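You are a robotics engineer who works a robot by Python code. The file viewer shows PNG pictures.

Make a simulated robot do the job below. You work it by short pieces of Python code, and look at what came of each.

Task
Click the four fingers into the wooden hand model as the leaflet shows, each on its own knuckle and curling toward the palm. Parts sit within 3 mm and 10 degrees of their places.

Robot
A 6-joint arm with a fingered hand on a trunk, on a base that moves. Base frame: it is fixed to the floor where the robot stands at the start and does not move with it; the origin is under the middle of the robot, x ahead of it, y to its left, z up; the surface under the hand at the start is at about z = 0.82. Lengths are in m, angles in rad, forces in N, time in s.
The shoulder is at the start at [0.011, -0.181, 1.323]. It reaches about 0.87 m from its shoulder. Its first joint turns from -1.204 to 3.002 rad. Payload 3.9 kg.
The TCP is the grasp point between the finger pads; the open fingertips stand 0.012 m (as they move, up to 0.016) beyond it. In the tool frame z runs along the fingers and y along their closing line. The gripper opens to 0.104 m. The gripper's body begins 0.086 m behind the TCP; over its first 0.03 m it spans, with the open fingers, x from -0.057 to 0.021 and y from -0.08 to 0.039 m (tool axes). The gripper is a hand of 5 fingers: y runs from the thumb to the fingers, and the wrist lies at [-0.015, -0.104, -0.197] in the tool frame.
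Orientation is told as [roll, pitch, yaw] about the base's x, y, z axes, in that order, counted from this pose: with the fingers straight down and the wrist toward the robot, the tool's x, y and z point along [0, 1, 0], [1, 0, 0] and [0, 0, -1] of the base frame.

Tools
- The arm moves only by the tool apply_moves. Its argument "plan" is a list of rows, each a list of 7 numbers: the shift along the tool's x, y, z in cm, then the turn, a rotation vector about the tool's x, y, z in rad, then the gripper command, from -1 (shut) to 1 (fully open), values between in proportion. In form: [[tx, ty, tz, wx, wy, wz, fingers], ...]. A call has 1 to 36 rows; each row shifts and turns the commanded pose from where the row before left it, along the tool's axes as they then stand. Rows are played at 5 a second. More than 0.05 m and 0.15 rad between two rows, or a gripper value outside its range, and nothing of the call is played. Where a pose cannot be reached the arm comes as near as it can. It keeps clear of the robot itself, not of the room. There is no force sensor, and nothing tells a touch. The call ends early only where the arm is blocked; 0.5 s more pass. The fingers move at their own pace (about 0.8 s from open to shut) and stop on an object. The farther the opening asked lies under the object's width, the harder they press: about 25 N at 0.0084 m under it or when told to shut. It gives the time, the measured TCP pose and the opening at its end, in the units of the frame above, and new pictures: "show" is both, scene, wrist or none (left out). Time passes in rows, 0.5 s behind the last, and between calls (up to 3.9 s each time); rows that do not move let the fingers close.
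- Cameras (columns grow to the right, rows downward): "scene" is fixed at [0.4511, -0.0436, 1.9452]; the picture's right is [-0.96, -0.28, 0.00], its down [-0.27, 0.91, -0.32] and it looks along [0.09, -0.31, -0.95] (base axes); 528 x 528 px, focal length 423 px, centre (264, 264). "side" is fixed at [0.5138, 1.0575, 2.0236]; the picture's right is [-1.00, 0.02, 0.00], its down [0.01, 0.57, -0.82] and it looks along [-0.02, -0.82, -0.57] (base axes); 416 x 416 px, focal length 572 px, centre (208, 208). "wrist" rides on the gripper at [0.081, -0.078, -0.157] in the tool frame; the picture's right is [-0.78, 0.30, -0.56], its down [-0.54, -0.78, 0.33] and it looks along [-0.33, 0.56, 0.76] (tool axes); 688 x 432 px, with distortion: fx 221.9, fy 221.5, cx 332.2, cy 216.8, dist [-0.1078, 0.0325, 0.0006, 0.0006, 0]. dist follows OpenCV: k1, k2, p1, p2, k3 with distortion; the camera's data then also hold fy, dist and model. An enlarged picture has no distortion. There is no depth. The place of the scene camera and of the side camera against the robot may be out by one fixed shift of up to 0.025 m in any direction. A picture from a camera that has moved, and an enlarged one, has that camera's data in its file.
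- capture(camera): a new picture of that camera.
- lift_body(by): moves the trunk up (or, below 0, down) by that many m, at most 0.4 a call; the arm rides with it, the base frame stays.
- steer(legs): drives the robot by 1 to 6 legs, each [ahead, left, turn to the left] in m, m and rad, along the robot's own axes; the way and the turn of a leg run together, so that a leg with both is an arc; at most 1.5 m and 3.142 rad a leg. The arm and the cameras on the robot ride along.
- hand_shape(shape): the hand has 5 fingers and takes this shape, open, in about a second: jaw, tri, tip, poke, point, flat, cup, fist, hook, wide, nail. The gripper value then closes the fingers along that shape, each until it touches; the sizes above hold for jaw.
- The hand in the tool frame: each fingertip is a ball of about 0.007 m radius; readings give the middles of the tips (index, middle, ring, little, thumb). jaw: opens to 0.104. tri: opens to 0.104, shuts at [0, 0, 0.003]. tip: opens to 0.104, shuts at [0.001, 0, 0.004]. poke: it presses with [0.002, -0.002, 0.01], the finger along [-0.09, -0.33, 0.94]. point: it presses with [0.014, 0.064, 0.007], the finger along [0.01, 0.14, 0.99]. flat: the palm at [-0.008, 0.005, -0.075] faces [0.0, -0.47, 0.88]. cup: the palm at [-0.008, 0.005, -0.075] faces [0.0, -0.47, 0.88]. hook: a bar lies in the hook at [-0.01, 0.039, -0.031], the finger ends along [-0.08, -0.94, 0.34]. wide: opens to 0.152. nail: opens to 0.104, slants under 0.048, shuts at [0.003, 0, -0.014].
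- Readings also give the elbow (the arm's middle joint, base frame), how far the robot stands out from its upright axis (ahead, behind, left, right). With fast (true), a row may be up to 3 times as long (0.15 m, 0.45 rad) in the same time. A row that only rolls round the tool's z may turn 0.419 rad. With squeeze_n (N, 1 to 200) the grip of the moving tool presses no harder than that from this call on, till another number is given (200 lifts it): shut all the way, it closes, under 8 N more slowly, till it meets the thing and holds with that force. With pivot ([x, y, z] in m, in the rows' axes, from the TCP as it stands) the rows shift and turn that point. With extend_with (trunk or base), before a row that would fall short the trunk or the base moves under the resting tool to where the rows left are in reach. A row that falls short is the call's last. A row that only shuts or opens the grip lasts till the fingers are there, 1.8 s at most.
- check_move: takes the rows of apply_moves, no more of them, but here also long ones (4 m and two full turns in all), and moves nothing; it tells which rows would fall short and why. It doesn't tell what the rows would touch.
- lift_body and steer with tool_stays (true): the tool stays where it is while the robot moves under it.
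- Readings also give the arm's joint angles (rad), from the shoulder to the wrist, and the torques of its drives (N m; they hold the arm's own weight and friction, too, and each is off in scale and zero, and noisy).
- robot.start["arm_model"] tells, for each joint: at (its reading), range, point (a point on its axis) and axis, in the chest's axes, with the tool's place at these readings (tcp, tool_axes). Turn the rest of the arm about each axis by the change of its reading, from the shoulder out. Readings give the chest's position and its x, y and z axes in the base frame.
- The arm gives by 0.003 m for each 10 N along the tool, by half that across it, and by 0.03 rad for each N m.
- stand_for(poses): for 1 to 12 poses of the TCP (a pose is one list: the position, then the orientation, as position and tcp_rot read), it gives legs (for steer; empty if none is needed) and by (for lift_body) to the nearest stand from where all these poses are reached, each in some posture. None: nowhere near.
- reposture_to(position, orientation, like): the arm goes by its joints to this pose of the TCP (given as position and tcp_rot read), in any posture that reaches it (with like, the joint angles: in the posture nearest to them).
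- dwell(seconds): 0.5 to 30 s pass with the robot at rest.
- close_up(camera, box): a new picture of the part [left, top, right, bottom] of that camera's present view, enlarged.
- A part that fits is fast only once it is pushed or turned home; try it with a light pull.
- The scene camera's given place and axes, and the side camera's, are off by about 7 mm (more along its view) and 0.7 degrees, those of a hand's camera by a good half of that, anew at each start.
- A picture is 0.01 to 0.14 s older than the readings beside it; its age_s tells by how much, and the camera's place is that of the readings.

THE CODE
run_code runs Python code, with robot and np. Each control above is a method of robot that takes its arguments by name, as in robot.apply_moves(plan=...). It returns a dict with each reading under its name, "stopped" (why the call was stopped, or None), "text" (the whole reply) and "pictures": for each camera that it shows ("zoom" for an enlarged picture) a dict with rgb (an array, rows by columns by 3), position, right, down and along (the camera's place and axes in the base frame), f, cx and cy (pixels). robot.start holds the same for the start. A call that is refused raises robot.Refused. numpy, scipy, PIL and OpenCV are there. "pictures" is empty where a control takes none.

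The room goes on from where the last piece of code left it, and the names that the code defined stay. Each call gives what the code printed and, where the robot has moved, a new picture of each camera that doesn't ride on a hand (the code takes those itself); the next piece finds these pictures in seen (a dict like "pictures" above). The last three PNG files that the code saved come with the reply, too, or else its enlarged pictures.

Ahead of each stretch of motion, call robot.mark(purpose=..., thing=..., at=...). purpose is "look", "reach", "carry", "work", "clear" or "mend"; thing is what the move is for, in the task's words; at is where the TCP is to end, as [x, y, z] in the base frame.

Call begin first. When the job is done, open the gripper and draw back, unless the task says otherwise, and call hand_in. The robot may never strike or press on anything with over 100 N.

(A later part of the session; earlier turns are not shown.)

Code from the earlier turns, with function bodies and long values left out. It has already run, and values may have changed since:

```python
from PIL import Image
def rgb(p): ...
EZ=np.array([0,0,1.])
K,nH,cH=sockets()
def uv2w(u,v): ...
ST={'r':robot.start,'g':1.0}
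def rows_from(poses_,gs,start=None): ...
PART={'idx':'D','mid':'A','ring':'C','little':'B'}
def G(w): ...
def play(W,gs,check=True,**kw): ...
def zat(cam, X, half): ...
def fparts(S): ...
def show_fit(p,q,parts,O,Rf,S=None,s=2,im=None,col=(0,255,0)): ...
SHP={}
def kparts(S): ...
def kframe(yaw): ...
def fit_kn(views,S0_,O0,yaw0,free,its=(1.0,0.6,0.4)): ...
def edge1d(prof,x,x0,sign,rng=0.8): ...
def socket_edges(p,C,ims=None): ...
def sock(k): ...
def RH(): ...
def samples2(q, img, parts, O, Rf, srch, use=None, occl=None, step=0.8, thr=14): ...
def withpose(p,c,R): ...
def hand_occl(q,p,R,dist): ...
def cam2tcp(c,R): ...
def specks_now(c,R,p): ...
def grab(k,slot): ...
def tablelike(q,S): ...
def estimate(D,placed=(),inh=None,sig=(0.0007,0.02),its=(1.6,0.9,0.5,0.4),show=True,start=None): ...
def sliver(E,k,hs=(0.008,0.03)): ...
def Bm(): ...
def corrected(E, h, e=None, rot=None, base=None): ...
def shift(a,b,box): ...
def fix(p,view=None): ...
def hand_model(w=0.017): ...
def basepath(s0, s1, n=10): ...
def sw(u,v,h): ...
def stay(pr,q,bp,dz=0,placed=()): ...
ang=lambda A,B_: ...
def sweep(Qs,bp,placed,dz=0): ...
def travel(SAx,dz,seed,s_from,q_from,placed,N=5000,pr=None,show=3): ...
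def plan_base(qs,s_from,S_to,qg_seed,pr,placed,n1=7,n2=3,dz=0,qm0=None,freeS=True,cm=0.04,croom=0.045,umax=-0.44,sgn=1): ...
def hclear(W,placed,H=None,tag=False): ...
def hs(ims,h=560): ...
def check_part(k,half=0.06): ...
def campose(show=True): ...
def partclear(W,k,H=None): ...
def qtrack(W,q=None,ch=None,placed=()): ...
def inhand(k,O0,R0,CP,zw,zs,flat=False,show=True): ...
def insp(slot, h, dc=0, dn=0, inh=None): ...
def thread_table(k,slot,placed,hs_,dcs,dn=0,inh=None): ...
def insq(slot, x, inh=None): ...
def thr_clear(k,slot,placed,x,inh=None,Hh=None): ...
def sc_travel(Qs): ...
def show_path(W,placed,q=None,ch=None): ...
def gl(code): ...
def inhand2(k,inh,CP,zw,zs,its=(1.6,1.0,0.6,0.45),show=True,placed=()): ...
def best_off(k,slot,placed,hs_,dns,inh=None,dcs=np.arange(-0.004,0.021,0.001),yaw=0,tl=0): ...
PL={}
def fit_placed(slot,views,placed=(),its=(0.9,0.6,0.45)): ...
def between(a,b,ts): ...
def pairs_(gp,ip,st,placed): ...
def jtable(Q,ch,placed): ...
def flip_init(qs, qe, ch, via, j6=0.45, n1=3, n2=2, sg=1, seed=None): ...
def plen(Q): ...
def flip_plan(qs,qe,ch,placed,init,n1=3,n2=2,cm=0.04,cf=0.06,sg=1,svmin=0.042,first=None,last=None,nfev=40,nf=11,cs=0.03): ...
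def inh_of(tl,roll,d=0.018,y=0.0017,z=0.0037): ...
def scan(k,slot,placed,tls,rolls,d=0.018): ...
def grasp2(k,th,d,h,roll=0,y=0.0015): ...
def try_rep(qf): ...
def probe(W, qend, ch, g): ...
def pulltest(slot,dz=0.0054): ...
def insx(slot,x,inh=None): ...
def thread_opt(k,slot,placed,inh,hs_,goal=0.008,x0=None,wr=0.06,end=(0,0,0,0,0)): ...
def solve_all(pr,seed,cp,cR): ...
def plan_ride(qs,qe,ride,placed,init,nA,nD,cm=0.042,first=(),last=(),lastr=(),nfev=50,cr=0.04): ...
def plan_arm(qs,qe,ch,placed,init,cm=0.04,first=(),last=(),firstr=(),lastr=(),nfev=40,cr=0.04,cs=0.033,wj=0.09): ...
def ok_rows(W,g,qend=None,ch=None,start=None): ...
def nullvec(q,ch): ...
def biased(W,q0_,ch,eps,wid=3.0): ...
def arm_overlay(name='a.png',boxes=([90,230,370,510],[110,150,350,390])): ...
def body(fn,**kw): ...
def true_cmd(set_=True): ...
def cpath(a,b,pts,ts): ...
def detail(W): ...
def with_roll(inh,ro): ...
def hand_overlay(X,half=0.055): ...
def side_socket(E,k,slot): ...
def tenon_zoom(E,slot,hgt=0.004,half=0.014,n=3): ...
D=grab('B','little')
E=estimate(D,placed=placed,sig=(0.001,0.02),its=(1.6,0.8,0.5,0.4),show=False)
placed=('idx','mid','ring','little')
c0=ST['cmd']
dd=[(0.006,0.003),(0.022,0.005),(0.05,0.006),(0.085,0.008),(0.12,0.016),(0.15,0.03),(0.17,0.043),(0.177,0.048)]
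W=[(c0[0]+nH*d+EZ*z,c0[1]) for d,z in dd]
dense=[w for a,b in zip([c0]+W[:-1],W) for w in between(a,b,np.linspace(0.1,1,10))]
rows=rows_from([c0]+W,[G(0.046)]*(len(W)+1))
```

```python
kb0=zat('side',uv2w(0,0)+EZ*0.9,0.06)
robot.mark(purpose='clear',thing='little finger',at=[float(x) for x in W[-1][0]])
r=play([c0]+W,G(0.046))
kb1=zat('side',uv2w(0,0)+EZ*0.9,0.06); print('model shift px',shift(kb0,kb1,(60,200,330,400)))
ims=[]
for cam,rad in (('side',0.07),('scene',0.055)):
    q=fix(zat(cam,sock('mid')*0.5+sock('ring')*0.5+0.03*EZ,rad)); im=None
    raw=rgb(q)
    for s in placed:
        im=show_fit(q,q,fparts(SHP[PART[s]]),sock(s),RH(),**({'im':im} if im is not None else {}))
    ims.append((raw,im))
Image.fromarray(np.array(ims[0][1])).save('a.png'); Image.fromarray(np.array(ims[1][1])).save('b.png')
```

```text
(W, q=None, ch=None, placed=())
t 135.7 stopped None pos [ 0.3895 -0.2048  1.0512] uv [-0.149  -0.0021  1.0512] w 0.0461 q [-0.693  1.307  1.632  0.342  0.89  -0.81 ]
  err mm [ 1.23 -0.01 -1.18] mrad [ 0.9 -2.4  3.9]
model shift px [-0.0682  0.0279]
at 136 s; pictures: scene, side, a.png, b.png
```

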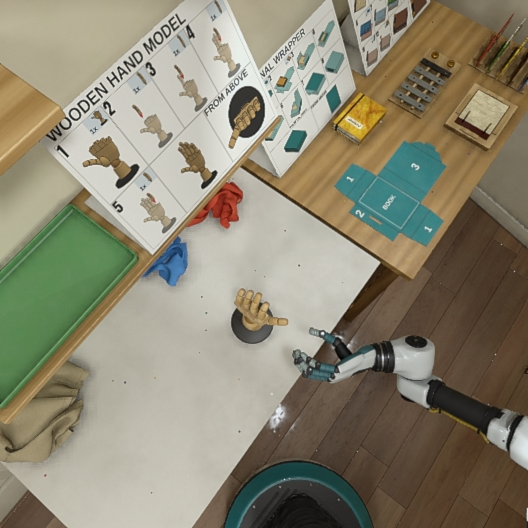

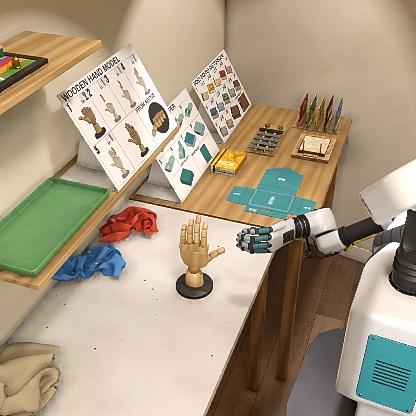

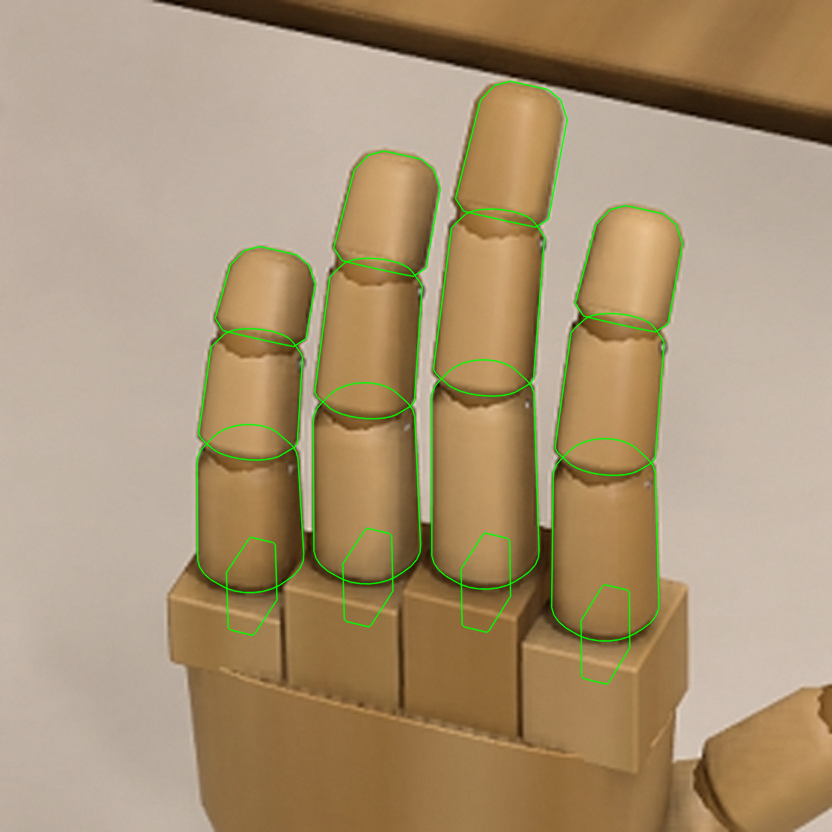

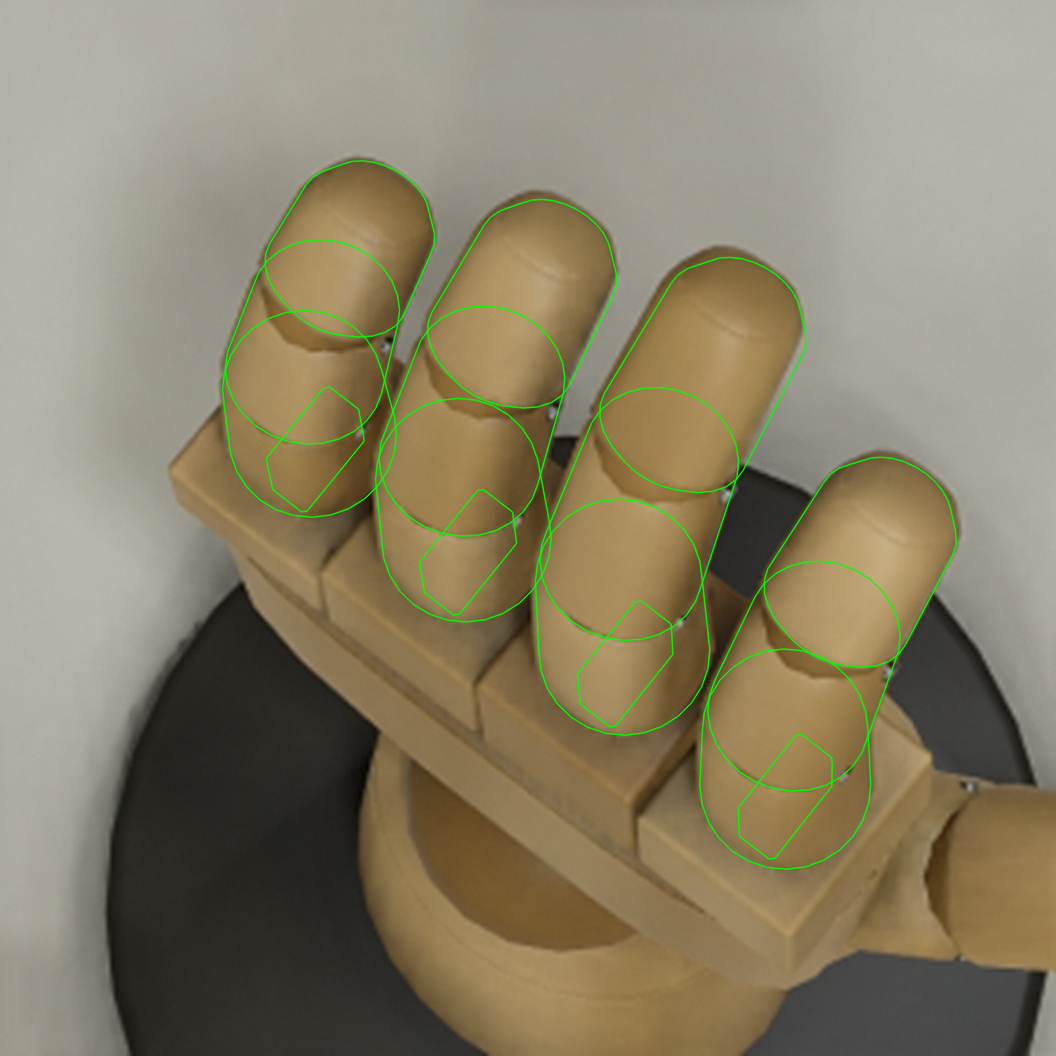

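```python
done=[]
for s in ('idx','mid','ring','little'):
    X=sock(s)+0.03*EZ
    try:
        PL[s]=fit_placed(s,[zat('side',X,0.06),zat('scene',X,0.045)],placed=[p for p in placed if p!=s and p in PL])
    except Exception as ex: print(s,ex)
lf=robot.close_up(camera='scene',box=[140,75,275,200])['pictures']['zoom']['rgb']
Image.fromarray(np.asarray(lf)).save('a.png')
wr=robot.capture(camera='wrist')['pictures']['wrist']['rgb']; Image.fromarray(np.asarray(wr)).save('b.png')
s0=np.asarray(robot.start['pictures']['scene']['rgb']); s1=np.asarray(robot.capture(camera='scene')['pictures']['scene']['rgb'])
d=np.clip(np.abs(s0.astype(int)-s1.astype(int))*3,0,255).astype(np.uint8)
Image.fromarray(np.hstack([s0,s1,d])).save('c.png')
```

```text
idx [245, 12] off (n,c,z) mm [-0.06  0.08  0.09] rot [-5.7 -2.3 -8.7] [ 0.06 -0.01]
mid [306, 48] off (n,c,z) mm [-0.03 -0.1  -0.27] rot [-6.9 -3.8 30.3] [0.03 0.02]
ring [250, 51] off (n,c,z) mm [ 0.09 -0.02  0.06] rot [-6.9 -6.4 13.6] [0.05 0.  ]
little [195, 69] off (n,c,z) mm [ 0.22  0.03 -0.05] rot [ 1.8 -8.7 -4.2] [0.07 0.05]
at 136 s; pictures: a.png, b.png, c.png
```

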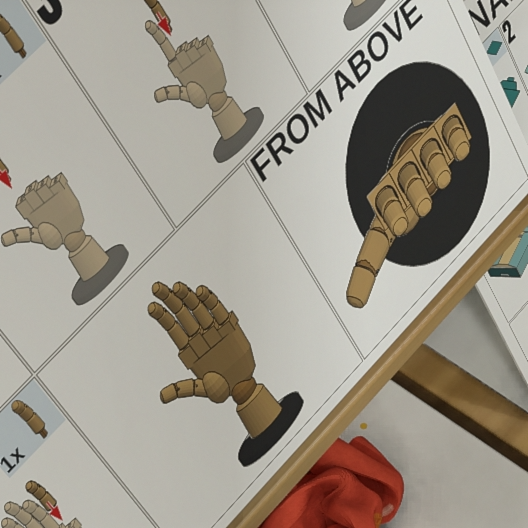

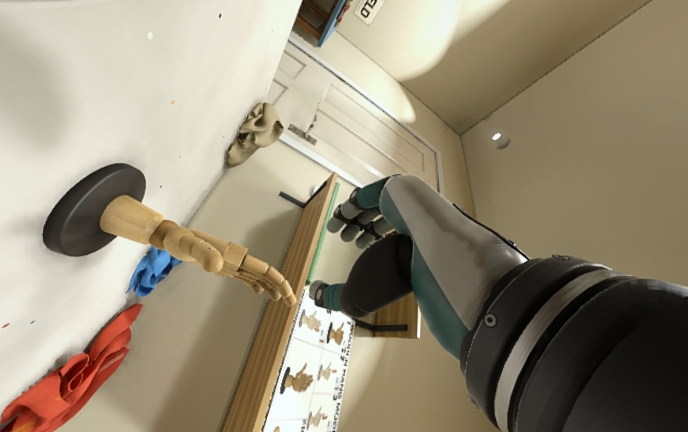

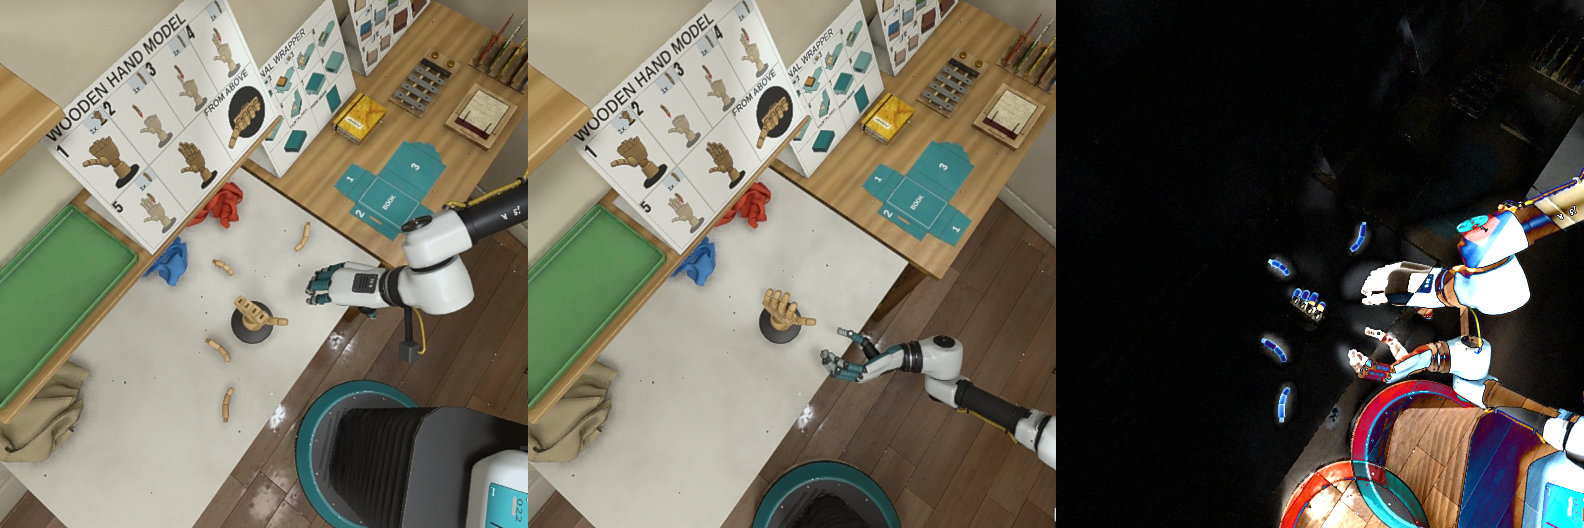

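Request:
hand_in()

```text
Handed in.
```

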